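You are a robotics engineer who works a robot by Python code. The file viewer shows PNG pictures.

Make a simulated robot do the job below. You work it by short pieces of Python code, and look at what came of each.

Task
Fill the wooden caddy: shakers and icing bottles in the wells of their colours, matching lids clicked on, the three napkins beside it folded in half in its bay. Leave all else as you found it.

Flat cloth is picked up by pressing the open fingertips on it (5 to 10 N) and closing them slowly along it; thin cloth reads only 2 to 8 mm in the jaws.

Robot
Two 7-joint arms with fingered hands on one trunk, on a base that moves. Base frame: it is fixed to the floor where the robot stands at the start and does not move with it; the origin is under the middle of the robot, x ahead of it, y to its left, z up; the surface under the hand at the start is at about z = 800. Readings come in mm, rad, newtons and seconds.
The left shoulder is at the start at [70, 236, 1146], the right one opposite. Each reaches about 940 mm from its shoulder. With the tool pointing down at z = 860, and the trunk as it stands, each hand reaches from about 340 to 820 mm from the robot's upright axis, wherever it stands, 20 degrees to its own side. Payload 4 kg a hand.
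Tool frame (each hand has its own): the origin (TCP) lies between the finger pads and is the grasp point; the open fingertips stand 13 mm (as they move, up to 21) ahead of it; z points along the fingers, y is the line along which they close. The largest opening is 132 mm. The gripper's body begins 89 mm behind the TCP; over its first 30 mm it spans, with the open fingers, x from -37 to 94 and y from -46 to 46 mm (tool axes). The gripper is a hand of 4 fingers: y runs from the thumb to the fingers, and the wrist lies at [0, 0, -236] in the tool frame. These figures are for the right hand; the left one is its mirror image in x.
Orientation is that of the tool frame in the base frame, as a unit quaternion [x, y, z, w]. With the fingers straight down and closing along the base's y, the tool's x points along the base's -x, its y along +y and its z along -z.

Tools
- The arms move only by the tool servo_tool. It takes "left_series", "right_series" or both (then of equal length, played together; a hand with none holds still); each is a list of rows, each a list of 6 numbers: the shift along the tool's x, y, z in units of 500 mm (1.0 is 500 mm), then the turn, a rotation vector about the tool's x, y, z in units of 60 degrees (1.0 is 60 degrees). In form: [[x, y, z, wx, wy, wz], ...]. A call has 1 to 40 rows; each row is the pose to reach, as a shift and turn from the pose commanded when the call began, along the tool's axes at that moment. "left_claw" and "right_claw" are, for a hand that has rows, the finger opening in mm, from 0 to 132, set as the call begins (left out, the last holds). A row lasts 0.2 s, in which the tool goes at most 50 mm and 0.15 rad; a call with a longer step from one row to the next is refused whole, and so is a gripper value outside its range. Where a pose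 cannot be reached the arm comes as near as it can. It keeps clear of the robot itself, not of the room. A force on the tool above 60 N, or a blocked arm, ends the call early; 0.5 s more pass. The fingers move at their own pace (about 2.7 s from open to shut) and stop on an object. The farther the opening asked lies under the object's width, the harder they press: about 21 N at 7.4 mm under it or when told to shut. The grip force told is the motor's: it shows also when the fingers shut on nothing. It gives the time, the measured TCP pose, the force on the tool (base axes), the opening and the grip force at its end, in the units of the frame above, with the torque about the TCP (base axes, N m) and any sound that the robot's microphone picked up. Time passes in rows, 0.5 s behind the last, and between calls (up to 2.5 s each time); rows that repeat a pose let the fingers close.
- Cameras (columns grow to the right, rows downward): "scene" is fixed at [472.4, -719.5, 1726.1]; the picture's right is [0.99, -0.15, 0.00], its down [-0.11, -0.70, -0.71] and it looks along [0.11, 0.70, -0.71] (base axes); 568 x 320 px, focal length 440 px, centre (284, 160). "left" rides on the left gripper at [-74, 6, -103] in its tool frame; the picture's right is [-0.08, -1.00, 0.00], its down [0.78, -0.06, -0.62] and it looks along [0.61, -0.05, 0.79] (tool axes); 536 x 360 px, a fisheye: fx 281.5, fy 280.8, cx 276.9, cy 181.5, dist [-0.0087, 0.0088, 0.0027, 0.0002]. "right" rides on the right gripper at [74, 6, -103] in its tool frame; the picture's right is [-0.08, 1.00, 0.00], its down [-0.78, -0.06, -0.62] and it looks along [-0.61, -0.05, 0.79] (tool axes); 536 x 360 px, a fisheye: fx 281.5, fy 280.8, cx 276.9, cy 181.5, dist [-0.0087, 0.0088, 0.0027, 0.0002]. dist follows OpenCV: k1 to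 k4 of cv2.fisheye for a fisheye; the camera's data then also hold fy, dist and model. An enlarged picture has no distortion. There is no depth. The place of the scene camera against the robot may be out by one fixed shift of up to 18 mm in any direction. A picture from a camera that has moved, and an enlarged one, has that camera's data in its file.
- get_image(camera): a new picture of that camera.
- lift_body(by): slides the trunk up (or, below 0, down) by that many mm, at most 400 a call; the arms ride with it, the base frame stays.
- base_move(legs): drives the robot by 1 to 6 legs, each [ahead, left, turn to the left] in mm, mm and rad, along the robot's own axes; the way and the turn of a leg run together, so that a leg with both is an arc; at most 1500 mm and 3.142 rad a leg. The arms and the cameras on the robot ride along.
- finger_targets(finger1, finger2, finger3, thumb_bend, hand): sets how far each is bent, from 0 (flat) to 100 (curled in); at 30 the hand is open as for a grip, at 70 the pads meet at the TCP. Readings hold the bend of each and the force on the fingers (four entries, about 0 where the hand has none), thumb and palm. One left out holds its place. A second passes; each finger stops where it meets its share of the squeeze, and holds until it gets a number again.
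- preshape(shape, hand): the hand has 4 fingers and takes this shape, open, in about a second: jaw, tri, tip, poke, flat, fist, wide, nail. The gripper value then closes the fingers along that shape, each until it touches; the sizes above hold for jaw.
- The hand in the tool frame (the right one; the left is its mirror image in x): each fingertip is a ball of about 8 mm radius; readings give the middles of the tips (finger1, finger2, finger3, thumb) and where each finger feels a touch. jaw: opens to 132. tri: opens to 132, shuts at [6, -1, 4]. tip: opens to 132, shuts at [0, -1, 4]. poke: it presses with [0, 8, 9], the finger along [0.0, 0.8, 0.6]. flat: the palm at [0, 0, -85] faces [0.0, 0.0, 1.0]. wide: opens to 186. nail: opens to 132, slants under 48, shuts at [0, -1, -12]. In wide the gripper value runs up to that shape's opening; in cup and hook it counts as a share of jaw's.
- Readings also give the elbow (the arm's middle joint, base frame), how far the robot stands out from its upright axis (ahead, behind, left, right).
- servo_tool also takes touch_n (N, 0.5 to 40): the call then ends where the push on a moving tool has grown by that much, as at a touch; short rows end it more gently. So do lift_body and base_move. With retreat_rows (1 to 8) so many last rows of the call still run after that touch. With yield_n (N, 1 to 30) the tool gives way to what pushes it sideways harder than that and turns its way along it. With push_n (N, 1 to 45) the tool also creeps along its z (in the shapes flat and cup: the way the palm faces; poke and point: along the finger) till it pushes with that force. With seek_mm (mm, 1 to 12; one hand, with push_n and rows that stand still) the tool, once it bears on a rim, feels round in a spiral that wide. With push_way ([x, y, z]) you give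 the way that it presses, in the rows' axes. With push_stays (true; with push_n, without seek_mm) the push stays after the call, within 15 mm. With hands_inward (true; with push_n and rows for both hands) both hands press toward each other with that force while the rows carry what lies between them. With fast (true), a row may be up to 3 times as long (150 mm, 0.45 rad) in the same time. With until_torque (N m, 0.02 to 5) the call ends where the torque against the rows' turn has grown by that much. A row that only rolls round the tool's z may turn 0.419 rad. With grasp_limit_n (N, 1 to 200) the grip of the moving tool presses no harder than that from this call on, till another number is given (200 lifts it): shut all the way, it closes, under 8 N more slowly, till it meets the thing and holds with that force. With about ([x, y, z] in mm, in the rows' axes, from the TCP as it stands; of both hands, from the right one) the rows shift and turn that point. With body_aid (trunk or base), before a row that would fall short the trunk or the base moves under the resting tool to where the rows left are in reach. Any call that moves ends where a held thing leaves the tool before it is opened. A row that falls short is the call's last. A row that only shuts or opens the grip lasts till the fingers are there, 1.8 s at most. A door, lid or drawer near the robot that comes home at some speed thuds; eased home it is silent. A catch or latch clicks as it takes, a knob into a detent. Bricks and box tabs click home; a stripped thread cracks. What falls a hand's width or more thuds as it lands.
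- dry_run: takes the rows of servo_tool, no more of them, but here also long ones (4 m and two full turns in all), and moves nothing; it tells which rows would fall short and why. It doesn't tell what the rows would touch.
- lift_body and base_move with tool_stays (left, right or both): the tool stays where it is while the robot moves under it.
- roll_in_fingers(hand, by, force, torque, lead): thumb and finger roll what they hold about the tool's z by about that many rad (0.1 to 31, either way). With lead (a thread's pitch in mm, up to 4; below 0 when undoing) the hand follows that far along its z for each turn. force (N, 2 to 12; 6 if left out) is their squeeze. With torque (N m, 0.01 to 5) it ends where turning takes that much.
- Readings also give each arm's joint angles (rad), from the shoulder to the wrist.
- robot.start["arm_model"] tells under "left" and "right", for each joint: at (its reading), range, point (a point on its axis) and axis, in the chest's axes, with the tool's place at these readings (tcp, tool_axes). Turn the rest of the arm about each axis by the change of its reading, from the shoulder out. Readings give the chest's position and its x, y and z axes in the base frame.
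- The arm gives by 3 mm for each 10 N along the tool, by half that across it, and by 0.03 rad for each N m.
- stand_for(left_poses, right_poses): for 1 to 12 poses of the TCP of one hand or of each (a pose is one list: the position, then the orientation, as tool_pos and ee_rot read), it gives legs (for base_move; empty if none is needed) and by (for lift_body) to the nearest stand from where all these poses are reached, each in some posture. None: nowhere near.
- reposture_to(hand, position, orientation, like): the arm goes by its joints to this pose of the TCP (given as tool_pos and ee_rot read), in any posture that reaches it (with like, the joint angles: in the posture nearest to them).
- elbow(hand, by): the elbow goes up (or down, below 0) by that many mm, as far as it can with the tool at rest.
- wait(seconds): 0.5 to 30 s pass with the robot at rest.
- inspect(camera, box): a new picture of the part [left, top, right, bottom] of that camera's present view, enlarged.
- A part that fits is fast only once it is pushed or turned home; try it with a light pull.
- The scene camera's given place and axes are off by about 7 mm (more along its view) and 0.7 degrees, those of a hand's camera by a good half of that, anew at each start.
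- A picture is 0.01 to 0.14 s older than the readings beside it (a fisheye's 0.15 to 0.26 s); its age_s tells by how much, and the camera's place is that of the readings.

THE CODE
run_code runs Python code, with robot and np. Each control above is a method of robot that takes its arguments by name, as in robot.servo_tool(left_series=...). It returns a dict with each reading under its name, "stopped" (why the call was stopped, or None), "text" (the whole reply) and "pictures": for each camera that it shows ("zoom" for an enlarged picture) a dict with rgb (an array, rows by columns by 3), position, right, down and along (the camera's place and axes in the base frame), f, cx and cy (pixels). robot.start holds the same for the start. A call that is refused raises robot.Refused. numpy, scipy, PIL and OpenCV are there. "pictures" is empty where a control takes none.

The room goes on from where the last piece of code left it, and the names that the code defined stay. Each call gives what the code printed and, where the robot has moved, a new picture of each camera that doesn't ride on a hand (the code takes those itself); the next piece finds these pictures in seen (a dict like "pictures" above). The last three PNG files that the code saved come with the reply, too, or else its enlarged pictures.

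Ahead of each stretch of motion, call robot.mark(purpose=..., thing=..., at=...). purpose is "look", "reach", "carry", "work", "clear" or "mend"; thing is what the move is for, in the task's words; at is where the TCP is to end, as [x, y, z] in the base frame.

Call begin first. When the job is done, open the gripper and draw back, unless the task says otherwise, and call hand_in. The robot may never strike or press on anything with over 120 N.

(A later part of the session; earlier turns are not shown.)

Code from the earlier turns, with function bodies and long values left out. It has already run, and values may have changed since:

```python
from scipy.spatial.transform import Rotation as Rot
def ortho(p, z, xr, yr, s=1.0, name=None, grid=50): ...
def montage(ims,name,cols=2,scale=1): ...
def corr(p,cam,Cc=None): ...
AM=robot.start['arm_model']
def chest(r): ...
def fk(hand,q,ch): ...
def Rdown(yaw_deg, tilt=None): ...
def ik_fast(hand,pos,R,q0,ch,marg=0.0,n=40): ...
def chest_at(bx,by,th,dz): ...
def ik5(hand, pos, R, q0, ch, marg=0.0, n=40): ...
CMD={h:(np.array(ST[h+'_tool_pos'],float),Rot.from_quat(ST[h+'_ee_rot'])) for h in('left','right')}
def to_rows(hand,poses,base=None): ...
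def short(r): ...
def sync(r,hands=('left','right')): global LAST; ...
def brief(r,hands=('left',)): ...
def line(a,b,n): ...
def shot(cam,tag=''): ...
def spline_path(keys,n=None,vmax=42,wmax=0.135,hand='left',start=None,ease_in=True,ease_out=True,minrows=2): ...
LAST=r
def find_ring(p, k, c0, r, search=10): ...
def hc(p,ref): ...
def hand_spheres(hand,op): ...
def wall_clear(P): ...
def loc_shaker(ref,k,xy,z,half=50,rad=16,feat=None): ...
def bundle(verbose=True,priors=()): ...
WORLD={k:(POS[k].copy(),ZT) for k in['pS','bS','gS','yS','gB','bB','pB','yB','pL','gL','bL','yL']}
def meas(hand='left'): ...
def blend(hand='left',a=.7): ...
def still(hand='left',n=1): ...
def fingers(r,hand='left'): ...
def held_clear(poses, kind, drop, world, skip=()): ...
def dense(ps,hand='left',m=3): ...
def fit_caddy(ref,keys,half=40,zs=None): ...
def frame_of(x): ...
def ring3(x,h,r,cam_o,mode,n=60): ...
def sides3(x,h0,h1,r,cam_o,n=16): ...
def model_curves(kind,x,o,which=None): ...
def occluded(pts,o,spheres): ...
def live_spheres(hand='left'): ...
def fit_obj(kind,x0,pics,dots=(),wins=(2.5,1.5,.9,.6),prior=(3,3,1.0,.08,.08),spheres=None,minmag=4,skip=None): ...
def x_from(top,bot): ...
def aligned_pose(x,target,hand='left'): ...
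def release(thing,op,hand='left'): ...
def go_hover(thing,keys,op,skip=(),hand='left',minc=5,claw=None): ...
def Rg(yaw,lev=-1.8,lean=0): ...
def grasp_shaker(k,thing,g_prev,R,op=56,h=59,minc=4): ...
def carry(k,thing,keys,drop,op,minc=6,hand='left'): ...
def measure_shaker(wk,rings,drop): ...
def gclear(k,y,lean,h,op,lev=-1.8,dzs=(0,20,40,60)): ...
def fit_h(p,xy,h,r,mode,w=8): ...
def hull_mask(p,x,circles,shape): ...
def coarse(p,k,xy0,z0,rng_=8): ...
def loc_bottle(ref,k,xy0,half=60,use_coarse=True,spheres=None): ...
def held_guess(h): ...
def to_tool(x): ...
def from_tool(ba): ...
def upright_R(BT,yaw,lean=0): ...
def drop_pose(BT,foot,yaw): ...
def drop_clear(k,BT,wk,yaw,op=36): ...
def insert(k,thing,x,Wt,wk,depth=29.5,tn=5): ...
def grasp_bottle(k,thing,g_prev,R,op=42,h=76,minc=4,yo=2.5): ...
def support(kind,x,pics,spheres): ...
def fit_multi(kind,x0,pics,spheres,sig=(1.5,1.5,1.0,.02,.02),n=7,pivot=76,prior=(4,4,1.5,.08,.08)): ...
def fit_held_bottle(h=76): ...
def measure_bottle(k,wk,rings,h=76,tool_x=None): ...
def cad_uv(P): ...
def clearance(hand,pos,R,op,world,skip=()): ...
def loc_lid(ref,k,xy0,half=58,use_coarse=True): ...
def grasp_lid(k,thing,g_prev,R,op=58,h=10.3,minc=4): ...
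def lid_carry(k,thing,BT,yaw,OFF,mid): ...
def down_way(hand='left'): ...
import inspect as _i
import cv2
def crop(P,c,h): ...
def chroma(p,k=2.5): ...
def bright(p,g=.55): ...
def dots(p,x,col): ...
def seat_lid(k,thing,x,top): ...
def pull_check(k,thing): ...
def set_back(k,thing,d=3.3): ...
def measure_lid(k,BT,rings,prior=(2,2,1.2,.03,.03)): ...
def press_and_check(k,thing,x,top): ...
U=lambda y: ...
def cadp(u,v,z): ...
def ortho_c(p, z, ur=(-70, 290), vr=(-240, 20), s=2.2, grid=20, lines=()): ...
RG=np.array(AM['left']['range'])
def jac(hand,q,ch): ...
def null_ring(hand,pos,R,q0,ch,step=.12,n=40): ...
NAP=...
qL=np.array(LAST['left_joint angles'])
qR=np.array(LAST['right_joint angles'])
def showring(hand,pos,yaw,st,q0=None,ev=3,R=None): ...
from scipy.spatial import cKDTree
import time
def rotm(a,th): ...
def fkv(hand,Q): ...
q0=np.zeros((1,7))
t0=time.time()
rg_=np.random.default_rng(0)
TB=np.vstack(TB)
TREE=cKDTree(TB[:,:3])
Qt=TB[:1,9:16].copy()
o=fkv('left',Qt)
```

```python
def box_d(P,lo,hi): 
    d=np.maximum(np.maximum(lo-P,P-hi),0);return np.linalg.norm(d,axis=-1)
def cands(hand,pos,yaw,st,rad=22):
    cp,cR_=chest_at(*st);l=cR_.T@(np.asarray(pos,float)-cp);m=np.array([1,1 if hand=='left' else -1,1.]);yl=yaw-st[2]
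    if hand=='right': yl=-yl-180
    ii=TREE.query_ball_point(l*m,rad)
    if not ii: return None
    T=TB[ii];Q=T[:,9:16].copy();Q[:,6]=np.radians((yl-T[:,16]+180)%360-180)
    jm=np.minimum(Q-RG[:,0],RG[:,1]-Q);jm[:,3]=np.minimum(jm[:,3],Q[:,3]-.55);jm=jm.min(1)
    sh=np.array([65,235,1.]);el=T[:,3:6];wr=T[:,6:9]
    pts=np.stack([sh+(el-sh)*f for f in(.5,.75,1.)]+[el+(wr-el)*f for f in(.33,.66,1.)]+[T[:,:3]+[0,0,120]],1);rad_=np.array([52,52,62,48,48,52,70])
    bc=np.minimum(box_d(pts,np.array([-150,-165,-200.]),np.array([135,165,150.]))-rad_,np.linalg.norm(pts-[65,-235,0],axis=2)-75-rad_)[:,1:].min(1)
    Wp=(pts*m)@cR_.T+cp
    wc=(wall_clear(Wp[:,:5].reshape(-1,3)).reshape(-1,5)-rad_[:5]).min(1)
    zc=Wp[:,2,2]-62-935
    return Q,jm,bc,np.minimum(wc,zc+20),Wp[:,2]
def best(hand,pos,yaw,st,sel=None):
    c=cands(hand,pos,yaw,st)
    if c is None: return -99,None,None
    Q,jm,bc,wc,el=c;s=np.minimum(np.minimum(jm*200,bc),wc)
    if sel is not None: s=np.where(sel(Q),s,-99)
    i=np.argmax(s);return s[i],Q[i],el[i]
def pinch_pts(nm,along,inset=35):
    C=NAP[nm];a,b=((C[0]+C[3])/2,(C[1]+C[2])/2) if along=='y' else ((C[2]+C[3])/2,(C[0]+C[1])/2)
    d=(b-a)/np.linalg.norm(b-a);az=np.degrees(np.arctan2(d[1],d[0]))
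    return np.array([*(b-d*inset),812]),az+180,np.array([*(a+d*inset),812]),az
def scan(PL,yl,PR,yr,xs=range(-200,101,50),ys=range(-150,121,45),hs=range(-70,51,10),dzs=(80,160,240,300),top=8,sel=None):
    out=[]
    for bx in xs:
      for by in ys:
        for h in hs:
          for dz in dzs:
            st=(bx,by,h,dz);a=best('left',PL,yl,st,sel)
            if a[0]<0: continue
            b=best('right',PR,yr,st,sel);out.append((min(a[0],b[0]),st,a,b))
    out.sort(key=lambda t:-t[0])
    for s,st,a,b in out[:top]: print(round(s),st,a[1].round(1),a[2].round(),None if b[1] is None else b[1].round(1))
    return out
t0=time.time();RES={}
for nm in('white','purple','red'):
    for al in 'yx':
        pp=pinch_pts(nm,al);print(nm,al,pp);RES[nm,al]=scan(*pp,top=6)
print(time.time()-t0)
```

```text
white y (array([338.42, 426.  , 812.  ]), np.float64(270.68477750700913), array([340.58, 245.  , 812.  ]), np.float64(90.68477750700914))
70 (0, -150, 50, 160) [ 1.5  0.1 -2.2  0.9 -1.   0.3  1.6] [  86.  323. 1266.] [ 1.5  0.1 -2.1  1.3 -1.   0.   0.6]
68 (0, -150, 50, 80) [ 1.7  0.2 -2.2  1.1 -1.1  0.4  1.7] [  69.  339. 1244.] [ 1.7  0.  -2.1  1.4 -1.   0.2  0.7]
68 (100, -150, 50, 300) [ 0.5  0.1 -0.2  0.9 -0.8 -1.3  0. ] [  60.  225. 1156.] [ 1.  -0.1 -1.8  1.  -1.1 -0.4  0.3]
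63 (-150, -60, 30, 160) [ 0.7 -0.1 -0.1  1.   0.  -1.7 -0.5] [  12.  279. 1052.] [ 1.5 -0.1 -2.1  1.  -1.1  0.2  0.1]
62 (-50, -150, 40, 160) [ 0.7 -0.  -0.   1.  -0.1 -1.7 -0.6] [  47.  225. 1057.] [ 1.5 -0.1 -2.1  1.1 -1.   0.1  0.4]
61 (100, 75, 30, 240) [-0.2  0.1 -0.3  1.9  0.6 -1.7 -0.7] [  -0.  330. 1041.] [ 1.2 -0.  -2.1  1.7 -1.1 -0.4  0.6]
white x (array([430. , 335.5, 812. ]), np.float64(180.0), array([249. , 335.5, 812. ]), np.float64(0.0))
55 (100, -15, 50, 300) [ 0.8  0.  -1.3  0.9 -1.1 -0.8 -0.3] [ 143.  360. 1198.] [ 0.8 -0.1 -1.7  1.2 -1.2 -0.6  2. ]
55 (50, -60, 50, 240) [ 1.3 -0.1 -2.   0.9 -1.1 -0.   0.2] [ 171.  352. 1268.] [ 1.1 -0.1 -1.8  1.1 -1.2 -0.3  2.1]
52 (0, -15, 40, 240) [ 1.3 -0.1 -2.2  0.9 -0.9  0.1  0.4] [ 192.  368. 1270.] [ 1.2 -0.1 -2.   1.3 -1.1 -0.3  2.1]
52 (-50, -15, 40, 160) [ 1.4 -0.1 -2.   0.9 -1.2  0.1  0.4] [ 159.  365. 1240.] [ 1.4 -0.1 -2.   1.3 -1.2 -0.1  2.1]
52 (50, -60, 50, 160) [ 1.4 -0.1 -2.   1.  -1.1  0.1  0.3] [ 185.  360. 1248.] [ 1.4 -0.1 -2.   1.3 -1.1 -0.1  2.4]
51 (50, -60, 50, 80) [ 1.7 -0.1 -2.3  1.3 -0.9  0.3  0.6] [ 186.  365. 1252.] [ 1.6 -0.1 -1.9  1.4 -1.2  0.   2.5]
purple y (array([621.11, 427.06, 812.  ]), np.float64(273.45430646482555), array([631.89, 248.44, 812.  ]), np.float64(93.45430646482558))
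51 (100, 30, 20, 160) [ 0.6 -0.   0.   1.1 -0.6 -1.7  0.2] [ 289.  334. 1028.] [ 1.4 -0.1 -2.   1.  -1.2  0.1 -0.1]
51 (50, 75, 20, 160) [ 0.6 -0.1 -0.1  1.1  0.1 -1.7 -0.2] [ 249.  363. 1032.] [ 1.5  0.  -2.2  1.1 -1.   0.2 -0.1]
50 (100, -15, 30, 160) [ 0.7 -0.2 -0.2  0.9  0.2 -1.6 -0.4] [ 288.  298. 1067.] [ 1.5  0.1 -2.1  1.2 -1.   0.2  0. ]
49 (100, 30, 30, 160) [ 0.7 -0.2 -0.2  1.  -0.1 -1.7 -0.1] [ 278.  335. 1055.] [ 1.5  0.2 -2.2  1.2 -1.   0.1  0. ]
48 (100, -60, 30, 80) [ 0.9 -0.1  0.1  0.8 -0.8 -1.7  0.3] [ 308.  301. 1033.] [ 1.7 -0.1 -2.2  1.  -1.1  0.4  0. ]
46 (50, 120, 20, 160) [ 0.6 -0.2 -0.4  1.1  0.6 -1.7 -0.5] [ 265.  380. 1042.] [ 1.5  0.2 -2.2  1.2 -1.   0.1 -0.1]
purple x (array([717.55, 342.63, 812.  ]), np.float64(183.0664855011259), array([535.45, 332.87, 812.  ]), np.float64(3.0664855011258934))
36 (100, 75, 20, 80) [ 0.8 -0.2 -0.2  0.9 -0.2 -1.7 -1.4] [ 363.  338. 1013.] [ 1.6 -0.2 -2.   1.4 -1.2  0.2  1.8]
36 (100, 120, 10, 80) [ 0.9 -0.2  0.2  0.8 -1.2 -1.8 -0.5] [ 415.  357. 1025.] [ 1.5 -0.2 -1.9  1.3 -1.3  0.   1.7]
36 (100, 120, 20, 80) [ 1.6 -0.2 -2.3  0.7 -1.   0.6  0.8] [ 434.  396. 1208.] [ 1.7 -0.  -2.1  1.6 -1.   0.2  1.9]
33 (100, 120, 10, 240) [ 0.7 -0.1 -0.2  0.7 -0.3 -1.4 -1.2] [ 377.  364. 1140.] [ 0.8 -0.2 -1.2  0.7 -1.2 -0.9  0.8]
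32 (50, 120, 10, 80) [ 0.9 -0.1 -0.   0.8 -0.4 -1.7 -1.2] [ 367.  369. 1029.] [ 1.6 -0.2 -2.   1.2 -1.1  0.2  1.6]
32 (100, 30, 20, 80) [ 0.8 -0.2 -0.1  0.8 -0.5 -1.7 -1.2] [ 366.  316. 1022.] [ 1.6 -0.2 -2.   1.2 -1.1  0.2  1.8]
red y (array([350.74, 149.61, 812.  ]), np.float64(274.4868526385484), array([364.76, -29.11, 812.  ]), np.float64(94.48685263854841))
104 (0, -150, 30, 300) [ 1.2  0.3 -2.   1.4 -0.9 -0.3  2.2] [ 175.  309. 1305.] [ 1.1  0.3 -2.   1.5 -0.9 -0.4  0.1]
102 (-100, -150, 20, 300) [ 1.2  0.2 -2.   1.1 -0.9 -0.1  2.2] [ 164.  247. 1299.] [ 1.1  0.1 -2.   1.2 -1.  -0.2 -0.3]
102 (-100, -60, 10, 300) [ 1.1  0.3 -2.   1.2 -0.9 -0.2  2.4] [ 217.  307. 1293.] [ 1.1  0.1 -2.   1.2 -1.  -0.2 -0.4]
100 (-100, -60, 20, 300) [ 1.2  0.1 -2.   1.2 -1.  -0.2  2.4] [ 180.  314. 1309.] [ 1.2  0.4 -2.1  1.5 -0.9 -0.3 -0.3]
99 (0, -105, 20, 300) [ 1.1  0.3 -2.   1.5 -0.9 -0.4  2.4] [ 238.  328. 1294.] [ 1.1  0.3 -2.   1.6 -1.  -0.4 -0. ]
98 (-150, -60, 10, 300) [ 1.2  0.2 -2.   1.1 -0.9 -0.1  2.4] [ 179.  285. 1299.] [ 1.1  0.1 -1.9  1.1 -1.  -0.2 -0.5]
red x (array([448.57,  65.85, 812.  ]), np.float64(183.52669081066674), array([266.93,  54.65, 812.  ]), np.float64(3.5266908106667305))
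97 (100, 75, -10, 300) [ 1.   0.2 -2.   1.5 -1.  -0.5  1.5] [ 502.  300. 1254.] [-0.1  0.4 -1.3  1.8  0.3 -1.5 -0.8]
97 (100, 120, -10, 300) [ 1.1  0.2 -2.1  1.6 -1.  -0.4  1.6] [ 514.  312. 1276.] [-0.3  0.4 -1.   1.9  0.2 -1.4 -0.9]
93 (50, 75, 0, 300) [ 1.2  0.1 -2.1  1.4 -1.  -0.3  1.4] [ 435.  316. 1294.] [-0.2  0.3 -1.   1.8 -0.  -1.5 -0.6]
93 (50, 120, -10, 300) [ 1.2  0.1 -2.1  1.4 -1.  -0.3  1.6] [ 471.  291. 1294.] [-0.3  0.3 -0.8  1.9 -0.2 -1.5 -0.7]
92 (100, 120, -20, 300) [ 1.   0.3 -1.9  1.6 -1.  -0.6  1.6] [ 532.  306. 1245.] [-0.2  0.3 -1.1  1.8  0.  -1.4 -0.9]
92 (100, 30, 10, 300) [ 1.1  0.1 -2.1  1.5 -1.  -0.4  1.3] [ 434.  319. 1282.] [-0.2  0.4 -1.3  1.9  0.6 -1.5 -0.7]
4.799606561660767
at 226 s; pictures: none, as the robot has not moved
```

```python
selO=lambda Q:(Q[:,4]<-.7)&(Q[:,2]<-1.6)&(Q[:,5]>-.7)
def pinch_pts(nm,iL=40,iR=30):
    C=NAP[nm];a,b=(C[0]+C[3])/2,(C[1]+C[2])/2
    d=(b-a)/np.linalg.norm(b-a);az=np.degrees(np.arctan2(d[1],d[0]))
    return np.array([*(b-d*iL),812]),az+180,np.array([*(a+d*iR),812]),az
def worst(hand,pos,yaw,st):
    c=cands(hand,pos,yaw,st,rad=20)
    if c is None: return -99,None,None
    Q,jm,bc,wc,el=c;ok=selO(Q)
    if ok.sum()<3: return -99,None,None
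    Q,jm,bc,wc,el=[a[ok] for a in c];i=np.argmax(np.minimum(jm*200,bc))
    return min(jm[i]*200,bc[i],np.percentile(wc,20)),Q[i],el[i]
def scan2(P,xs,ys,hs,dzs,top=8):
    out=[]
    for bx in xs:
      for by in ys:
        for h in hs:
          for dz in dzs:
            st=(bx,by,h,dz);L=[]
            for hand,p,y in P:
                L.append(worst(hand,p,y,st))
                if L[-1][0]<0: break
            else: out.append((min(l[0] for l in L),st,L))
    out.sort(key=lambda t:-t[0])
    for s,st,L in out[:top]: print(round(s),st,L[0][1].round(1),L[0][2].round(),L[1][1].round(1),[round(l[0]) for l in L])
    return out
for nm in('white','purple','red'):
    pl,yl,pr,yr=pinch_pts(nm);print(nm)
    RES[nm]=scan2([('left',pl,yl),('right',pr,yr)],range(-150,141,30),range(-150,101,30),range(-30,61,5),(80,140,200),top=10)
print('bay')
P=[('left',cadp(198,-175,826),183.5),('right',cadp(18,-175,826),3.5),('left',cadp(198,-60,1060),183.5),('right',cadp(18,-60,1060),3.5)]
RES['bay']=scan2(P,range(-150,141,30),range(-150,101,30),range(-80,-9,5),(80,140,200),top=14)
```

```text
white
69 (30, -150, 50, 200) [ 1.4  0.2 -2.1  0.9 -1.   0.2  1.6] [  89.  338. 1276.] [ 1.4  0.  -2.2  1.3 -1.   0.   0.6] [69, 81]
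66 (-30, -150, 45, 140) [ 1.5  0.1 -2.2  0.9 -1.   0.3  1.7] [  87.  324. 1251.] [ 1.5 -0.  -2.   1.2 -1.1  0.1  0.4] [66, 74]
64 (60, -150, 60, 140) [ 1.5 -0.  -2.2  0.9 -1.   0.3  1.5] [  89.  315. 1249.] [ 1.6  0.2 -2.1  1.6 -1.1 -0.   0.8] [64, 79]
62 (0, -120, 55, 140) [ 1.5 -0.1 -2.3  0.9 -1.   0.4  1.7] [  84.  328. 1253.] [ 1.6  0.3 -2.1  1.6 -1.  -0.   0.7] [62, 83]
61 (0, -150, 55, 80) [ 1.6 -0.  -2.1  0.9 -1.2  0.4  1.6] [  73.  310. 1226.] [ 1.7  0.2 -2.2  1.6 -1.   0.1  0.8] [61, 83]
61 (60, -150, 55, 200) [ 1.4  0.1 -2.2  0.9 -1.   0.2  1.6] [ 101.  324. 1270.] [ 1.4  0.1 -2.1  1.3 -1.  -0.   0.7] [61, 91]
59 (-120, -120, 35, 80) [ 1.6  0.2 -2.2  0.8 -1.1  0.5  1.7] [  65.  344. 1230.] [ 1.6 -0.1 -2.1  1.1 -1.1  0.3  0.3] [59, 61]
58 (30, -120, 60, 80) [ 1.7 -0.1 -2.2  1.  -1.1  0.4  1.7] [  80.  332. 1235.] [ 1.7  0.3 -2.   1.8 -1.1 -0.   0.9] [58, 66]
58 (0, -150, 50, 140) [ 1.5  0.1 -2.2  0.9 -1.   0.3  1.6] [  86.  323. 1246.] [ 1.6  0.1 -2.2  1.4 -0.9  0.2  0.7] [58, 64]
58 (90, -150, 60, 200) [ 1.4 -0.  -2.2  0.9 -0.9  0.3  1.6] [ 120.  307. 1272.] [ 1.4  0.1 -2.   1.4 -1.1 -0.1  0.8] [58, 81]
purple
54 (90, -30, 30, 80) [ 1.6  0.1 -2.1  0.8 -1.2  0.3  1.9] [ 331.  391. 1212.] [ 1.7 -0.  -2.2  1.1 -1.   0.4  0.1] [54, 69]
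52 (120, -60, 30, 140) [ 1.5  0.2 -2.3  0.9 -1.   0.4  2. ] [ 347.  381. 1257.] [ 1.5 -0.  -2.   1.  -1.1  0.1 -0. ] [52, 65]
52 (120, -60, 30, 80) [ 1.6  0.2 -2.1  0.9 -1.2  0.3  1.9] [ 343.  389. 1212.] [ 1.7 -0.  -2.2  1.2 -1.   0.3  0.1] [52, 76]
51 (90, -30, 25, 140) [ 1.5  0.2 -2.3  0.9 -1.   0.4  2. ] [ 354.  390. 1257.] [ 1.6 -0.1 -2.2  1.  -1.   0.3 -0. ] [51, 60]
49 (60, 0, 25, 80) [ 1.6  0.1 -2.2  0.8 -1.1  0.5  2. ] [ 340.  392. 1223.] [ 1.7 -0.  -2.2  1.1 -1.   0.4  0. ] [49, 69]
48 (120, -90, 30, 80) [ 1.6  0.2 -2.2  0.8 -1.1  0.5  1.9] [ 345.  356. 1230.] [ 1.7 -0.1 -2.3  1.1 -0.9  0.5  0.2] [59, 48]
48 (120, 0, 35, 140) [ 1.5 -0.  -2.1  0.8 -1.1  0.3  2. ] [ 345.  404. 1244.] [ 1.5  0.3 -2.1  1.3 -1.1  0.1  0.1] [48, 82]
46 (120, -30, 35, 80) [ 1.6 -0.  -2.1  0.8 -1.2  0.4  1.9] [ 346.  376. 1213.] [ 1.7  0.2 -2.1  1.4 -1.1  0.2  0.2] [46, 75]
45 (120, -30, 30, 140) [ 1.5  0.1 -2.2  0.9 -1.   0.3  2. ] [ 355.  398. 1251.] [ 1.5  0.  -2.2  1.1 -1.   0.2  0. ] [45, 82]
44 (90, -60, 25, 80) [ 1.6  0.2 -2.1  0.9 -1.2  0.4  1.9] [ 342.  382. 1225.] [ 1.6 -0.2 -2.2  0.9 -1.1  0.4 -0. ] [54, 44]
red
93 (-90, -120, 20, 200) [ 1.4  0.3 -2.1  1.4 -1.  -0.1  2.5] [ 188.  305. 1279.] [ 1.4  0.2 -2.1  1.6 -1.  -0.2  0. ] [94, 93]
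91 (-150, -120, 15, 200) [ 1.4  0.3 -2.1  1.2 -1.   0.   2.4] [ 160.  280. 1265.] [ 1.4  0.1 -2.1  1.3 -1.  -0.  -0.2] [97, 91]
91 (-120, -150, 15, 200) [ 1.4  0.4 -2.1  1.4 -1.  -0.1  2.4] [ 166.  292. 1270.] [ 1.4  0.1 -2.1  1.3 -1.  -0.  -0.1] [97, 91]
91 (-90, -120, 30, 200) [ 1.4  0.1 -2.1  1.3 -1.  -0.   2.4] [ 152.  286. 1275.] [ 1.4  0.5 -2.1  1.7 -1.  -0.2  0.1] [91, 91]
91 (-90, -90, 25, 200) [ 1.4  0.1 -2.1  1.3 -1.  -0.   2.5] [ 187.  293. 1275.] [ 1.4  0.5 -2.1  1.7 -1.  -0.2 -0. ] [91, 91]
91 (-90, -60, 25, 200) [ 1.4  0.1 -2.1  1.3 -1.  -0.   2.5] [ 187.  323. 1275.] [ 1.3  0.6 -2.1  1.8 -1.  -0.3 -0.1] [91, 97]
90 (-150, -150, 20, 200) [ 1.4  0.2 -2.1  1.2 -1.   0.1  2.3] [ 141.  251. 1278.] [ 1.4  0.2 -2.1  1.4 -1.  -0.1 -0.1] [90, 92]
90 (-150, -60, 15, 200) [ 1.4  0.2 -2.1  1.3 -1.  -0.   2.5] [ 179.  300. 1273.] [ 1.4  0.3 -2.1  1.4 -1.  -0.1 -0.2] [90, 94]
90 (-150, -150, 25, 200) [ 1.4  0.1 -2.1  1.1 -1.   0.1  2.3] [ 119.  242. 1262.] [ 1.4  0.3 -2.1  1.4 -1.  -0.1 -0. ] [90, 94]
90 (-120, -150, 20, 200) [ 1.4  0.3 -2.1  1.4 -1.  -0.1  2.4] [ 150.  285. 1273.] [ 1.4  0.2 -2.1  1.4 -1.  -0.1 -0.1] [91, 90]
bay
76 (90, 60, -50, 140) [ 1.6  0.  -2.1  1.1 -1.   0.2  2.1] [ 525. -122. 1272.] [ 1.6  0.3 -2.1  1.7 -1.  -0.   0.4] [83, 85, 76, 76]
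76 (120, 90, -55, 140) [ 1.6  0.1 -2.1  1.2 -1.   0.2  2.1] [ 563. -111. 1263.] [ 1.6  0.3 -2.1  1.7 -1.  -0.   0.3] [86, 85, 76, 87]
75 (0, -150, -30, 200) [ 1.4  0.2 -2.1  1.3 -1.   0.   1.8] [ 488. -132. 1286.] [ 1.5  0.2 -2.1  1.8 -1.  -0.2  1. ] [92, 86, 75, 77]
75 (30, -60, -40, 200) [ 1.5  0.2 -2.1  1.3 -1.   0.   1.9] [ 521. -118. 1291.] [ 1.5  0.3 -2.1  1.7 -1.  -0.2  0.7] [88, 89, 75, 81]
75 (90, 60, -55, 200) [ 1.5  0.2 -2.1  1.2 -1.   0.1  2.1] [ 556. -118. 1292.] [ 1.4  0.2 -2.1  1.4 -1.  -0.1  0.2] [85, 90, 75, 90]
75 (120, 90, -60, 200) [ 1.5  0.2 -2.1  1.2 -1.   0.1  2.2] [ 569. -128. 1292.] [ 1.4  0.2 -2.1  1.4 -1.  -0.1  0.1] [85, 90, 75, 95]
75 (0, -90, -30, 140) [ 1.6  0.  -2.1  1.1 -1.   0.2  1.8] [ 471. -113. 1272.] [ 1.6  0.4 -2.1  1.9 -1.1 -0.2  0.9] [83, 80, 75, 85]
75 (30, 0, -40, 140) [ 1.6  0.  -2.1  1.1 -1.   0.2  1.9] [ 490. -104. 1272.] [ 1.6  0.3 -2.1  1.7 -1.  -0.   0.6] [83, 85, 75, 86]
75 (60, 30, -45, 140) [ 1.6  0.  -2.1  1.1 -1.   0.2  2. ] [ 509. -114. 1272.] [ 1.6  0.3 -2.1  1.7 -1.  -0.   0.5] [83, 85, 75, 76]
75 (0, -150, -25, 200) [ 1.4  0.  -2.   1.1 -1.1  0.   1.6] [ 466. -122. 1266.] [ 1.5  0.3 -2.1  1.9 -1.  -0.2  1.1] [82, 87, 75, 81]
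75 (60, 0, -45, 200) [ 1.4  0.1 -2.1  1.  -1.   0.1  1.9] [ 513. -130. 1273.] [ 1.4  0.3 -2.1  1.6 -1.  -0.2  0.4] [90, 88, 75, 85]
75 (90, 30, -50, 200) [ 1.4  0.1 -2.1  1.  -1.   0.1  2. ] [ 530. -139. 1273.] [ 1.5  0.3 -2.1  1.6 -1.  -0.1  0.4] [90, 91, 75, 80]
75 (0, -150, -25, 140) [ 1.6  0.  -2.2  1.3 -1.   0.2  1.8] [ 469. -137. 1290.] [ 1.6  0.3 -2.1  2.  -1.  -0.2  1.1] [78, 85, 76, 75]
74 (30, -90, -35, 200) [ 1.4  0.2 -2.1  1.3 -1.   0.   1.8] [ 518. -114. 1286.] [ 1.5  0.3 -2.1  1.9 -1.  -0.3  0.8] [92, 86, 75, 74]
at 226 s; pictures: none, as the robot has not moved
```

```python
pl,yl,pr,yr=pinch_pts('red',30,38)
PB=[('left',cadp(198,-165-75,833),183.5),('right',cadp(18,-165-75,833),3.5),('left',cadp(198,-20,1040),183.5),('right',cadp(18,-20,1040),3.5)]
o=scan2([('left',pl,yl),('right',pr,yr)]+PB,range(-150,141,20),range(-190,101,20),range(-45,21,5),(80,120,160,200),top=14)
print();o=scan2(PB,(0,40,80),(-110,-80,-50,-20),range(-50,-19,5),(140,),top=14)
print();o=scan2([('left',pl,yl),('right',pr,yr)],(-40,0,40,80),(-110,-80,-50,-20),range(-20,25,5),(140,),top=24)
print(LAST['left_fingertips'],LAST['left_opening'])
```

```text
6 (30, -110, -20, 120) [ 1.   1.6 -1.7  2.4 -1.  -0.5  2.7] [ 311.  407. 1249.] [ 1.3 -0.3 -1.8  1.5 -1.4 -0.3 -0.1] [14, 6, 11, 78, 84, 46]
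4 (10, -30, -35, 160) [ 0.8  1.6 -1.8  2.4 -0.7 -0.7  2.8] [ 415.  396. 1280.] [ 1.2 -0.4 -1.8  1.3 -1.4 -0.3 -0.5] [23, 4, 6, 82, 71, 80]
3 (50, -110, -20, 120) [ 1.4  1.6 -2.2  2.5 -1.  -0.6  2.7] [ 323.  411. 1246.] [ 1.2 -0.4 -1.8  1.5 -1.5 -0.3 -0.1] [10, 3, 11, 69, 89, 33]
3 (30, -50, -30, 120) [ 1.7  1.7 -2.5  2.5 -1.  -0.7  2.8] [ 372.  425. 1239.] [ 1.3 -0.3 -1.8  1.5 -1.4 -0.3 -0.3] [3, 6, 18, 78, 81, 63]
2 (30, -90, -25, 160) [ 0.7  1.6 -1.7  2.4 -0.7 -0.6  2.6] [ 358.  399. 1277.] [ 1.1 -0.4 -1.8  1.3 -1.4 -0.4 -0.3] [28, 2, 13, 79, 71, 48]
2 (50, -150, -15, 160) [ 1.3  1.6 -2.1  2.3 -0.9 -0.5  2.5] [ 289.  388. 1283.] [ 1.1 -0.4 -1.8  1.3 -1.4 -0.4 -0.2] [36, 2, 13, 71, 76, 34]

72 (40, -20, -45, 140) [ 1.5 -0.  -2.1  1.  -1.1  0.3  1.9] [ 480. -170. 1257.] [ 1.6  0.3 -2.1  1.7 -1.  -0.   0.5] [76, 85, 72, 79]
68 (0, -110, -35, 140) [ 1.6  0.  -2.1  1.1 -1.   0.2  1.8] [ 467. -173. 1272.] [ 1.6  0.3 -2.   1.8 -1.1 -0.1  0.7] [83, 71, 68, 68]
67 (40, -80, -40, 140) [ 1.6  0.  -2.1  1.1 -1.   0.2  1.9] [ 500. -184. 1272.] [ 1.7  0.4 -2.2  1.9 -1.  -0.   0.7] [83, 75, 67, 69]
62 (40, -80, -35, 140) [ 1.6 -0.1 -2.1  1.  -1.1  0.3  1.9] [ 482. -172. 1266.] [ 1.6  0.5 -2.   1.9 -1.2 -0.1  0.7] [63, 62, 75, 70]
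62 (40, -110, -35, 140) [ 1.6  0.  -2.2  1.3 -1.   0.2  2. ] [ 504. -178. 1290.] [ 1.7  0.4 -2.1  2.  -1.  -0.1  0.8] [78, 84, 62, 68]
61 (0, -80, -35, 140) [ 1.6 -0.1 -2.2  0.9 -1.1  0.4  1.7] [ 440. -174. 1263.] [ 1.6  0.3 -2.1  1.7 -1.1 -0.   0.7] [61, 82, 72, 79]
61 (40, -50, -40, 140) [ 1.6 -0.1 -2.2  0.9 -1.1  0.4  1.8] [ 470. -182. 1263.] [ 1.7  0.4 -2.1  1.8 -1.1 -0.   0.6] [61, 81, 64, 72]
61 (40, -20, -50, 140) [ 1.5  0.1 -2.1  1.  -1.1  0.2  1.9] [ 500. -180. 1251.] [ 1.7  0.2 -2.1  1.6 -1.   0.1  0.4] [75, 86, 61, 74]
60 (0, -80, -40, 140) [ 1.6  0.1 -2.2  1.1 -1.   0.3  1.9] [ 470. -174. 1278.] [ 1.6  0.3 -2.1  1.6 -1.  -0.   0.6] [69, 83, 60, 64]
59 (0, -110, -30, 140) [ 1.6 -0.1 -2.2  1.  -1.1  0.3  1.7] [ 445. -168. 1269.] [ 1.6  0.5 -2.   1.9 -1.2 -0.1  0.8] [59, 62, 72, 77]
59 (80, -20, -45, 140) [ 1.6  0.  -2.1  1.1 -1.   0.2  2. ] [ 529. -164. 1272.] [ 1.7  0.4 -2.1  1.8 -1.1 -0.   0.5] [83, 81, 64, 59]
56 (40, -110, -30, 140) [ 1.6 -0.1 -2.1  1.1 -1.1  0.3  1.8] [ 481. -173. 1280.] [ 1.6  0.5 -2.2  2.  -1.  -0.2  0.8] [56, 79, 79, 58]
55 (40, -50, -45, 140) [ 1.6  0.  -2.2  1.1 -1.   0.3  2. ] [ 494. -189. 1275.] [ 1.6  0.3 -2.1  1.7 -1.  -0.   0.5] [71, 85, 55, 74]
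54 (0, -110, -40, 140) [ 1.6  0.1 -2.2  1.3 -1.   0.2  1.9] [ 483. -187. 1287.] [ 1.6  0.2 -2.   1.7 -1.1 -0.1  0.7] [70, 73, 61, 54]

52 (-40, -110, 20, 140) [ 1.6  0.5 -2.1  1.8 -1.1 -0.1  2.6] [ 204.  369. 1266.] [ 1.6  0.2 -2.1  1.9 -1.1 -0.1  0.3] [52, 80]
52 (-40, -110, 15, 140) [ 1.6  0.5 -2.1  1.9 -1.  -0.1  2.7] [ 229.  367. 1280.] [ 1.6  0.2 -2.2  1.9 -1.  -0.1  0.3] [52, 76]
36 (-40, -80, 20, 140) [ 1.4  0.4 -2.   1.7 -1.2 -0.2  2.6] [ 222.  371. 1229.] [ 1.6  0.3 -2.1  2.  -1.  -0.2  0.3] [36, 85]
35 (-40, -110, 5, 140) [ 1.5  0.8 -2.1  2.  -1.  -0.2  2.7] [ 258.  374. 1260.] [ 1.5 -0.  -2.1  1.7 -1.1 -0.1  0.1] [35, 77]
34 (-40, -110, 10, 140) [ 1.5  0.7 -2.   1.9 -1.1 -0.2  2.6] [ 225.  388. 1249.] [ 1.5  0.1 -2.   1.7 -1.2 -0.1  0.1] [34, 56]
33 (0, -110, 20, 140) [ 1.5  0.6 -2.   2.  -1.2 -0.3  2.7] [ 217.  392. 1240.] [ 1.5  0.3 -2.1  1.9 -1.1 -0.3  0.3] [33, 78]
33 (-40, -80, 10, 140) [ 1.4  0.6 -1.9  1.9 -1.2 -0.3  2.7] [ 249.  388. 1227.] [ 1.6  0.1 -2.2  1.8 -1.  -0.1  0.2] [33, 75]
32 (-40, -110, 0, 140) [ 1.5  0.9 -2.1  2.1 -1.1 -0.3  2.7] [ 256.  389. 1248.] [ 1.5 -0.1 -2.   1.5 -1.2 -0.1 -0. ] [32, 62]
32 (0, -80, 20, 140) [ 1.6  0.4 -2.1  1.9 -1.  -0.2  2.8] [ 260.  381. 1265.] [ 1.6  0.3 -2.2  2.  -1.  -0.3  0.4] [32, 76]
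31 (-40, -20, 20, 140) [ 1.5  0.2 -2.   1.7 -1.1 -0.2  2.8] [ 251.  389. 1238.] [ 1.6  0.5 -2.2  2.1 -1.  -0.3  0.2] [31, 74]
29 (0, -110, 15, 140) [ 1.4  0.7 -2.   2.  -1.1 -0.3  2.7] [ 234.  394. 1227.] [ 1.6  0.1 -2.1  1.9 -1.1 -0.1  0.3] [29, 79]
29 (-40, -50, 20, 140) [ 1.5  0.3 -2.   1.7 -1.1 -0.2  2.7] [ 235.  383. 1233.] [ 1.5  0.5 -2.1  2.  -1.1 -0.3  0.2] [29, 78]
28 (-40, -110, -5, 140) [ 1.4  1.1 -2.   2.1 -1.1 -0.3  2.6] [ 253.  398. 1241.] [ 1.4 -0.2 -1.9  1.5 -1.2 -0.2 -0.1] [28, 44]
28 (0, -110, 10, 140) [ 1.4  0.7 -1.9  2.  -1.2 -0.3  2.7] [ 262.  385. 1220.] [ 1.6  0.  -2.1  1.9 -1.  -0.1  0.3] [28, 83]
27 (-40, -50, 15, 140) [ 1.4  0.5 -1.9  1.9 -1.2 -0.2  2.8] [ 237.  411. 1233.] [ 1.6  0.3 -2.1  2.  -1.  -0.2  0.2] [27, 85]
27 (40, -110, 15, 140) [ 1.5  0.7 -2.   2.1 -1.2 -0.3  2.7] [ 255.  412. 1245.] [ 1.6  0.1 -2.2  2.  -1.  -0.2  0.5] [27, 81]
26 (-40, -80, 5, 140) [ 1.3  0.8 -1.8  1.9 -1.2 -0.3  2.7] [ 253.  397. 1205.] [ 1.6 -0.1 -2.2  1.7 -1.  -0.   0.2] [26, 70]
26 (-40, -110, -10, 140) [ 1.2  1.2 -1.8  2.2 -1.1 -0.4  2.6] [ 252.  401. 1229.] [ 1.4 -0.3 -2.   1.4 -1.2 -0.1 -0.2] [28, 26]
26 (-40, -80, 0, 140) [ 1.4  0.8 -1.9  2.  -1.2 -0.3  2.8] [ 279.  392. 1226.] [ 1.5 -0.  -2.1  1.7 -1.1 -0.1  0.1] [26, 77]
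24 (0, -110, -10, 140) [ 1.1  1.3 -1.7  2.2 -1.1 -0.5  2.7] [ 279.  408. 1225.] [ 1.5 -0.2 -2.   1.6 -1.2 -0.1  0. ] [24, 32]
24 (0, -50, 20, 140) [ 1.4  0.4 -1.9  1.9 -1.3 -0.3  2.8] [ 255.  410. 1227.] [ 1.6  0.3 -2.2  2.1 -1.  -0.3  0.4] [24, 75]
24 (-40, -80, 15, 140) [ 1.5  0.4 -2.1  1.8 -1.1 -0.1  2.7] [ 251.  368. 1263.] [ 1.6  0.2 -2.1  1.9 -1.1 -0.1  0.2] [24, 80]
22 (40, -50, 15, 140) [ 1.3  0.6 -1.8  2.  -1.3 -0.4  2.9] [ 293.  424. 1190.] [ 1.6  0.1 -2.2  2.1 -1.  -0.3  0.5] [22, 67]
22 (80, -80, 20, 140) [ 1.3  0.6 -1.9  2.1 -1.3 -0.5  2.8] [ 289.  412. 1181.] [ 1.5  0.1 -2.2  2.1 -1.  -0.3  0.6] [22, 77]
[[-23.6, 34.3, 6.0], [0.4, 34.4, 5.6], [23.2, 33.7, 4.6], [0.4, -36.7, 4.1]] 53.1
at 226 s; pictures: none, as the robot has not moved
```

```python
HANDS=('left','right')
def bar(c,az,d,tilt=0,lev=-1.):
    """poses of both hands on a fold line: az runs from the right hand to the left; tilt>0 points the fingers to the left of az"""
    a=np.radians(az);e=np.array([np.cos(a),np.sin(a),0]);T=Rot.from_rotvec(e*np.radians(tilt));L=Rot.from_euler('x',lev,degrees=True);c=np.asarray(c,float)
    return {'left':(c+e*d/2,T*Rdown(az+180)*L),'right':(c-e*d/2,T*Rdown(az)*L)}
def stance(r=None):
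    r=LAST if r is None else r;x,y,h=r['robot x, y, heading'];return np.array([x,y,np.degrees(h)])
def rebase(P,s_from,s_to,dz=0):
    Rz=Rot.from_euler('z',s_to[2]-s_from[2],degrees=True)
    return {h:(Rz.apply(p-[s_from[0],s_from[1],0])+[s_to[0],s_to[1],dz],Rz*R) for h,(p,R) in P.items()}
def leg(s0,s1):
    D=np.radians(s1[2]-s0[2]);t=np.radians(s0[2]);w=np.array(s1[:2])-s0[:2];w=np.array([[np.cos(t),np.sin(t)],[-np.sin(t),np.cos(t)]])@w
    V=np.eye(2) if abs(D)<1e-6 else np.array([[np.sin(D),-(1-np.cos(D))],[1-np.cos(D),np.sin(D)]])/D
    return [float(v) for v in(*np.linalg.solve(V,w),D)]
def path2(keys,start=None,**kw):
    st=start or CMD;n=max(len(spline_path([k[h] for k in keys],hand=h,start=st[h],**kw)) for h in HANDS)
    return {h:spline_path([k[h] for k in keys],n=n,hand=h,start=st[h],**kw) for h in HANDS}
def sph(h,P,op):
    S=hand_spheres(h,op);return np.column_stack([P[1].apply(S[:,:3])+P[0],S[:,3]])
def hh_clear(PL,PR,op):
    a,b=sph('left',PL,op),sph('right',PR,op);return (np.linalg.norm(a[:,None,:3]-b[None,:,:3],axis=2)-a[:,None,3]-b[None,:,3]).min()
def check2(ps,op,ch=None,q=None,start=None,skip=(),verbose=3,dry_=True):
    ch=chest(LAST) if ch is None else ch;st=start or CMD;out={}
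    for h in HANDS:
        qq=np.array(LAST[h+'_joint angles']) if q is None else q[h].copy();prev=st[h];rows=[];cl=(999,'')
        for i,P in enumerate(ps[h]):
            for pp,RR in line(prev,P,2):
                qq,e=ik_fast(h,pp,RR,qq,ch,n=15,marg=.02);cl=min(cl,clearance(h,pp,RR,op,WORLD,skip),key=lambda t:t[0])
            prev=P;J=fk(h,qq,ch)[2];rows.append((qq.copy(),e,J[3],wall_clear(J[3])[0]))
            if verbose and (i%verbose==0 or i==len(ps[h])-1): print('  ',h,i+1,P[0].round(),qq,round(e),J[3].round())
        print(h,'ik err',round(max(r[1] for r in rows),1),'elbow-wall',round(min(r[3] for r in rows)),'joint margin',np.min([np.minimum(r[0]-RG[:,0],RG[:,1]-r[0]) for r in rows],0),'clear',cl);out[h]=qq
    print('rows',len(ps['left']),'hand-hand',round(min(hh_clear(a,b,op) for a,b in zip(ps['left'],ps['right'])),1))
    if dry_:
        d=robot.dry_run(**{h+'_series':to_rows(h,ps[h]) for h in HANDS});print('dry:',short(d))
    return out
def move2(ps,claw=None,show=True,**kw):
    global LAST
    a={h+'_series':to_rows(h,ps[h]) for h in HANDS}
    if claw is not None: a.update({h+'_claw':claw for h in HANDS})
    r=robot.servo_tool(**a,**kw);LAST=r
    if r['stopped'] is None and 'push_n' not in kw:
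        for h in HANDS: CMD[h]=(np.array(ps[h][-1][0],float),ps[h][-1][1])
    else: sync(r)
    if show: brief(r,HANDS)
    return r
def still2(n=1): return {h:[CMD[h]]*n for h in HANDS}
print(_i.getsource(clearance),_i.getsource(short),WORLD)
def nap_bar(nm,iL,iR,z,C=None):
    C=NAP[nm] if C is None else C;a,b=(C[0]+C[3])/2,(C[1]+C[2])/2;e=(b-a)/np.linalg.norm(b-a);pl,pr=b-e*iL,a+e*iR
    return np.array([*((pl+pr)/2),z]),np.degrees(np.arctan2(e[1],e[0])),np.linalg.norm(pl-pr)
S_RED=np.array([-70,-100,20.]);S_BAY=np.array([10,-100,-35.])
cb=nap_bar('red',30,38,1010);print(cb)
READY=rebase(bar(*cb),S_RED,stance());print(READY['left'][0],READY['right'][0])
st1={h:(CMD[h][0]+[0,0,70],CMD[h][1]) for h in HANDS};cp,cR_=chest(LAST);ch1=(cp+[0,0,70],cR_)
ps=path2([READY],start=st1);q1=check2(ps,64,ch=ch1,start=st1,dry_=False)
st2=rebase(READY,stance(),S_RED);ps2=path2([bar(*nap_bar('red',30,38,816))],start=st2);q2=check2(ps2,64,ch=chest_at(*S_RED,150),q=q1,start=st2,dry_=False)
print(leg(stance(),S_RED))
```

```text
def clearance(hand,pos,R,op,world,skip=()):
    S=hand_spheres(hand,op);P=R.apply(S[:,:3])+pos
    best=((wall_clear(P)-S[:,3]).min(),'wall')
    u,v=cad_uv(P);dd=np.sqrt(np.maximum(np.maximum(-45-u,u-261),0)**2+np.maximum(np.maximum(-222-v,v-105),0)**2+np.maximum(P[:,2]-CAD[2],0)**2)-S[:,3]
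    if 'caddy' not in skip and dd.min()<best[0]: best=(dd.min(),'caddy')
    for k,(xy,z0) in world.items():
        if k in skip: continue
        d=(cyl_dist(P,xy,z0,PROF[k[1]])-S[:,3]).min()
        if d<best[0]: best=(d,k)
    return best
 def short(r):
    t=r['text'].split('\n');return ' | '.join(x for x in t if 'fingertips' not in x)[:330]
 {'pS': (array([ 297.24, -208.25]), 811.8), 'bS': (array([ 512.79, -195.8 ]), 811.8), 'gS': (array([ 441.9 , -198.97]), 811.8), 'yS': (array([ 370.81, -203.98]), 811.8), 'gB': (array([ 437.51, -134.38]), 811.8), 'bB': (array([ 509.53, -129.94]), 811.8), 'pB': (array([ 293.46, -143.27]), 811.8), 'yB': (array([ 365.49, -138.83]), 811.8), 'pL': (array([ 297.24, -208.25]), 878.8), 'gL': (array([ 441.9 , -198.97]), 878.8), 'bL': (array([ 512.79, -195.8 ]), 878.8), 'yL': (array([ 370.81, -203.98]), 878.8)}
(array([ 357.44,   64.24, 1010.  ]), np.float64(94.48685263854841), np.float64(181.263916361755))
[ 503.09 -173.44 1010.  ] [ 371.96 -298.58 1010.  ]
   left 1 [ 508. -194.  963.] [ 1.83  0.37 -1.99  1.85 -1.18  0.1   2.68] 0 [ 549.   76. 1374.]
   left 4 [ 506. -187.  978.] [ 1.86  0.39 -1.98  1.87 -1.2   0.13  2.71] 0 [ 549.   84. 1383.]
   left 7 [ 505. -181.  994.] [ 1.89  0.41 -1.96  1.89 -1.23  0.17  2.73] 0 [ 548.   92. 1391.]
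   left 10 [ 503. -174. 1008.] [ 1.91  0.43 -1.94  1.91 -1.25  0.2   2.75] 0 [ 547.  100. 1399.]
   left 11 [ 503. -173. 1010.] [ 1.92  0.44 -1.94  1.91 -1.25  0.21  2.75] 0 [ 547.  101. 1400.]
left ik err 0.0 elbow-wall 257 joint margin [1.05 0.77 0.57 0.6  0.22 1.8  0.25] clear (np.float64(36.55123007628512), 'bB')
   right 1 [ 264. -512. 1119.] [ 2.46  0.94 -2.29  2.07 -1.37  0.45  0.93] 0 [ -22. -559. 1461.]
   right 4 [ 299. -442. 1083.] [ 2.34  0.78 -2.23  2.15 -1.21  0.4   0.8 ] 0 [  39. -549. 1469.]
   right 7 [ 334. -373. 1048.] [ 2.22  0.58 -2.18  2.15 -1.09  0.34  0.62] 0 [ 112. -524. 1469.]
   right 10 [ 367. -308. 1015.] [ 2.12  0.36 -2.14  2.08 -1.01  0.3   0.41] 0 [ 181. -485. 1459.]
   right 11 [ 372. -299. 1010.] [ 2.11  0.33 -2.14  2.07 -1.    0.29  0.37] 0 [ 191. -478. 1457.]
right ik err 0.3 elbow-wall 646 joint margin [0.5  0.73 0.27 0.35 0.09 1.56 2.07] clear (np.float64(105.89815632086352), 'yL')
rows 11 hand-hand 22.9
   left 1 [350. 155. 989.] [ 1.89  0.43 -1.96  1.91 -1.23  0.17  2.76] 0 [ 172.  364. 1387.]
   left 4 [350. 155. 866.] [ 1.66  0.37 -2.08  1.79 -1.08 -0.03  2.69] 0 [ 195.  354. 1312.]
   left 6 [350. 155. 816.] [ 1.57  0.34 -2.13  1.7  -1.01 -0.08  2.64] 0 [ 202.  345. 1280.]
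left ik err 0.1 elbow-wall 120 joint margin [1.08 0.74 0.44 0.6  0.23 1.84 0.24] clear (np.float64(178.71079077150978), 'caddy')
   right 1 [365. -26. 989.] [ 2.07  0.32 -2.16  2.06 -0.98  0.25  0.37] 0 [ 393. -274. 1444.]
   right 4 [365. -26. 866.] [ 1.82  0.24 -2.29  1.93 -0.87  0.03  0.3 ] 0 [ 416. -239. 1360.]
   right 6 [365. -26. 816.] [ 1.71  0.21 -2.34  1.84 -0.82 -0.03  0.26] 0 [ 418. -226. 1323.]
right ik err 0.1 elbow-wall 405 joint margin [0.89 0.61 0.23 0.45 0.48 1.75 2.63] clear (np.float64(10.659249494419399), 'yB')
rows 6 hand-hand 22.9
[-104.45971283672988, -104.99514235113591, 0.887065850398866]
at 226 s; pictures: none, as the robot has not moved
```

```python
robot.mark(purpose='clear',thing='blue lid',at=[float(v) for v in CMD['left'][0]+[0,0,70]])
r=robot.lift_body(by=70);sync(r);brief(r,HANDS)
cb=nap_bar('red',27,42,1010)
READY=rebase(bar(*cb),S_RED,stance())
ps=path2([READY]);q1=check2(ps,64,verbose=0)
d=robot.dry_run(**{h+'_series':to_rows(h,ps[h]) for h in HANDS});assert d['text'].count('every row')>=1 and 'short' not in d['text'],d['text']
robot.mark(purpose='reach',thing='red napkin',at=[float(v) for v in bar(*cb)['left'][0]])
r=move2(ps,claw=64,grasp_limit_n=200)
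print(r['left_elbow'],r['right_elbow'],r['stands out'])
```

```text
t=227.0 stop=None
 left pos=[ 508.9 -195.5  959.5] yaw=-140.1 zax=[0.044, -0.033, -0.998] F=[ 0.  -0.2  0. ] M=[ 0.03  0.   -0.01] op=52.1 grip=0.0 q=[ 1.83  0.37 -2.    1.86 -1.18  0.09  2.69]
 right pos=[ 258.3 -523.9 1122.9] yaw=-30.6 zax=[0.005, 0.003, -1.0] F=[-0.8  0.1  0.1] M=[ 0.   -0.11  0.  ] op=132.0 grip=0.1 q=[ 2.49  0.97 -2.31  2.07 -1.41  0.45  0.96]
  stops so far: 1, the hardest at 60 N
left ik err 0.0 elbow-wall 256 joint margin [1.05 0.77 0.57 0.6  0.22 1.8  0.25] clear (np.float64(36.06685754218179), 'bB')
right ik err 0.3 elbow-wall 642 joint margin [0.5  0.72 0.27 0.35 0.1  1.56 2.07] clear (np.float64(105.11764982069323), 'yL')
rows 11 hand-hand 22.0
dry: every row is in reach
t=230.3 stop=None
 left pos=[ 504.4 -170.4 1009.9] yaw=-136.2 zax=[0.008, -0.014, -1.0] F=[ 0.3 -0.1  0.2] M=[ 0.04  0.03 -0.02] op=63.7 grip=0.0 q=[ 1.92  0.45 -1.93  1.94 -1.26  0.2   2.76]
 right pos=[ 375.3 -296.3 1010.2] yaw=43.4 zax=[-0.011, 0.011, -1.0] F=[-0.4 -0.2  0.1] M=[-0.02 -0.04  0.04] op=63.7 grip=0.1 q=[ 2.1   0.33 -2.13  2.08 -1.01  0.28  0.39]
  left joints allow a turn about the tool's z of: [5.934, -0.175]
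  right joints allow a turn about the tool's z of: [2.618, -3.491]
  stops so far: 1, the hardest at 60 N
[550.1, 107.2, 1400.2] [192.1, -476.0, 1457.0] [560.0, 290.0, 440.0, 400.0]
at 230 s; pictures: scene
```

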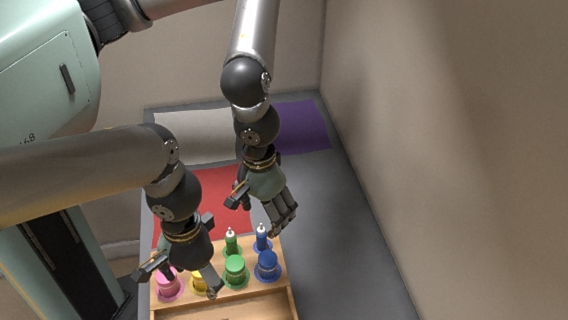

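```python
W=shot('right','over caddy');print(fit_caddy(W,['pW','yW','gW','bW','pw','yw']))
lg=leg(stance(),S_RED);print(lg)
robot.mark(purpose='reach',thing='red napkin',at=[float(v) for v in bar(*cb)['left'][0]])
r=robot.base_move(legs=[lg]);sync(r);brief(r,HANDS);print(stance(),r['left_elbow'],r['right_elbow'])
V=shot('left','red hi');W=shot('right','red hi');S=shot('scene','red hi')
montage([V['rgb'],W['rgb']],'m1.png',scale=1.5)
```

```text
(array([ 0.71, -1.02, -0.96, -0.  ]), [('pW', np.float64(0.68)), ('yW', np.float64(0.47)), ('gW', np.float64(0.71)), ('bW', np.float64(0.52)), ('pw', np.float64(0.22))], np.float64(0.14368125416547495))
[-104.45971283672988, -104.99514235113591, 0.887065850398866]
t=233.2 stop=None
 left pos=[ 345.6  160.1 1009.8] yaw=-84.9 zax=[0.016, -0.004, -1.0] F=[0.2 0.3 0.1] M=[-0.04  0.02 -0.02] op=63.7 grip=0.0 q=[ 1.92  0.45 -1.93  1.93 -1.26  0.2   2.76]
 right pos=[ 362.6  -19.6 1009.9] yaw=94.6 zax=[-0.014, -0.001, -1.0] F=[ 0.2 -0.3 -0.1] M=[-0.01  0.    0.04] op=63.7 grip=0.1 q=[ 2.1   0.33 -2.13  2.08 -1.01  0.28  0.39]
  stops so far: 1, the hardest at 60 N
[ -69.6  -102.5    20.74] [156.9, 367.9, 1398.8] [388.1, -275.0, 1457.0]
at 233 s; pictures: scene, m1.png
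```

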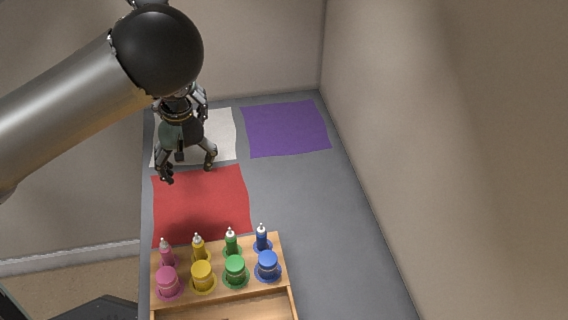

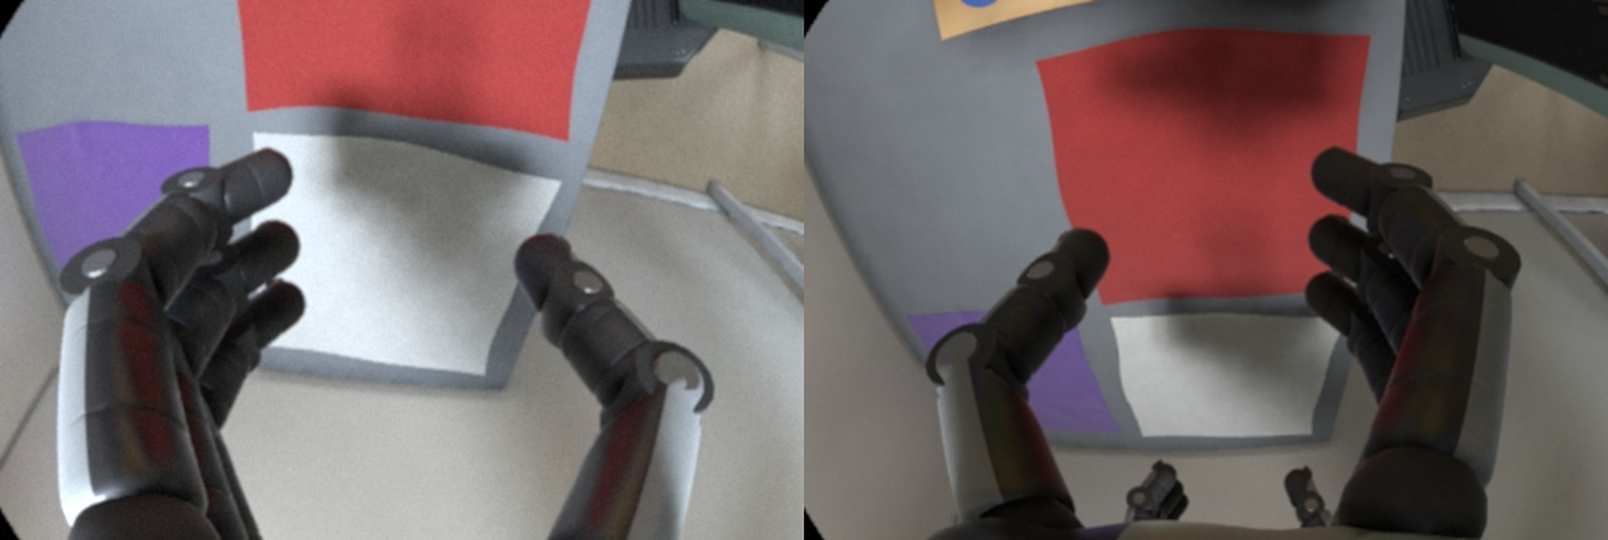

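```python
def nap_mask(im,nm):
    a=im.astype(float)+1;R_,G_,B_=a[...,0],a[...,1],a[...,2];s=R_+G_+B_
    if nm=='red': return (R_/s-.44)*10
    if nm=='purple': return ((R_+B_)/s-.715)*20
    return (s/3-115)/60
def nap_views(nm,views,xr,yr,z=801.,s=1.6,pts=()):
    ims=[]
    for p in views:
        im=ortho(p,z,xr,yr,s=s,grid=50)
        C=NAP[nm];to=lambda P:(int((yr[1]-P[1])*s),int((xr[1]-P[0])*s))
        for c in C: cv2.drawMarker(im,to(c),(0,255,0),cv2.MARKER_CROSS,14,1)
        for c in pts: cv2.drawMarker(im,to(c),(255,255,0),cv2.MARKER_CROSS,14,1)
        ims.append(im)
    return ims
Sz=corr(robot.inspect(camera='scene',box=[125,155,285,255])['pictures']['zoom'],'scene')
views=[Sz,hc(V,V),hc(W,W)]
montage(nap_views('red',views,(190,520),(-110,230),pts=[bar(*cb)[h][0] for h in HANDS]),'m1.png',cols=3)
```

```text
at 233 s; pictures: m1.png
```

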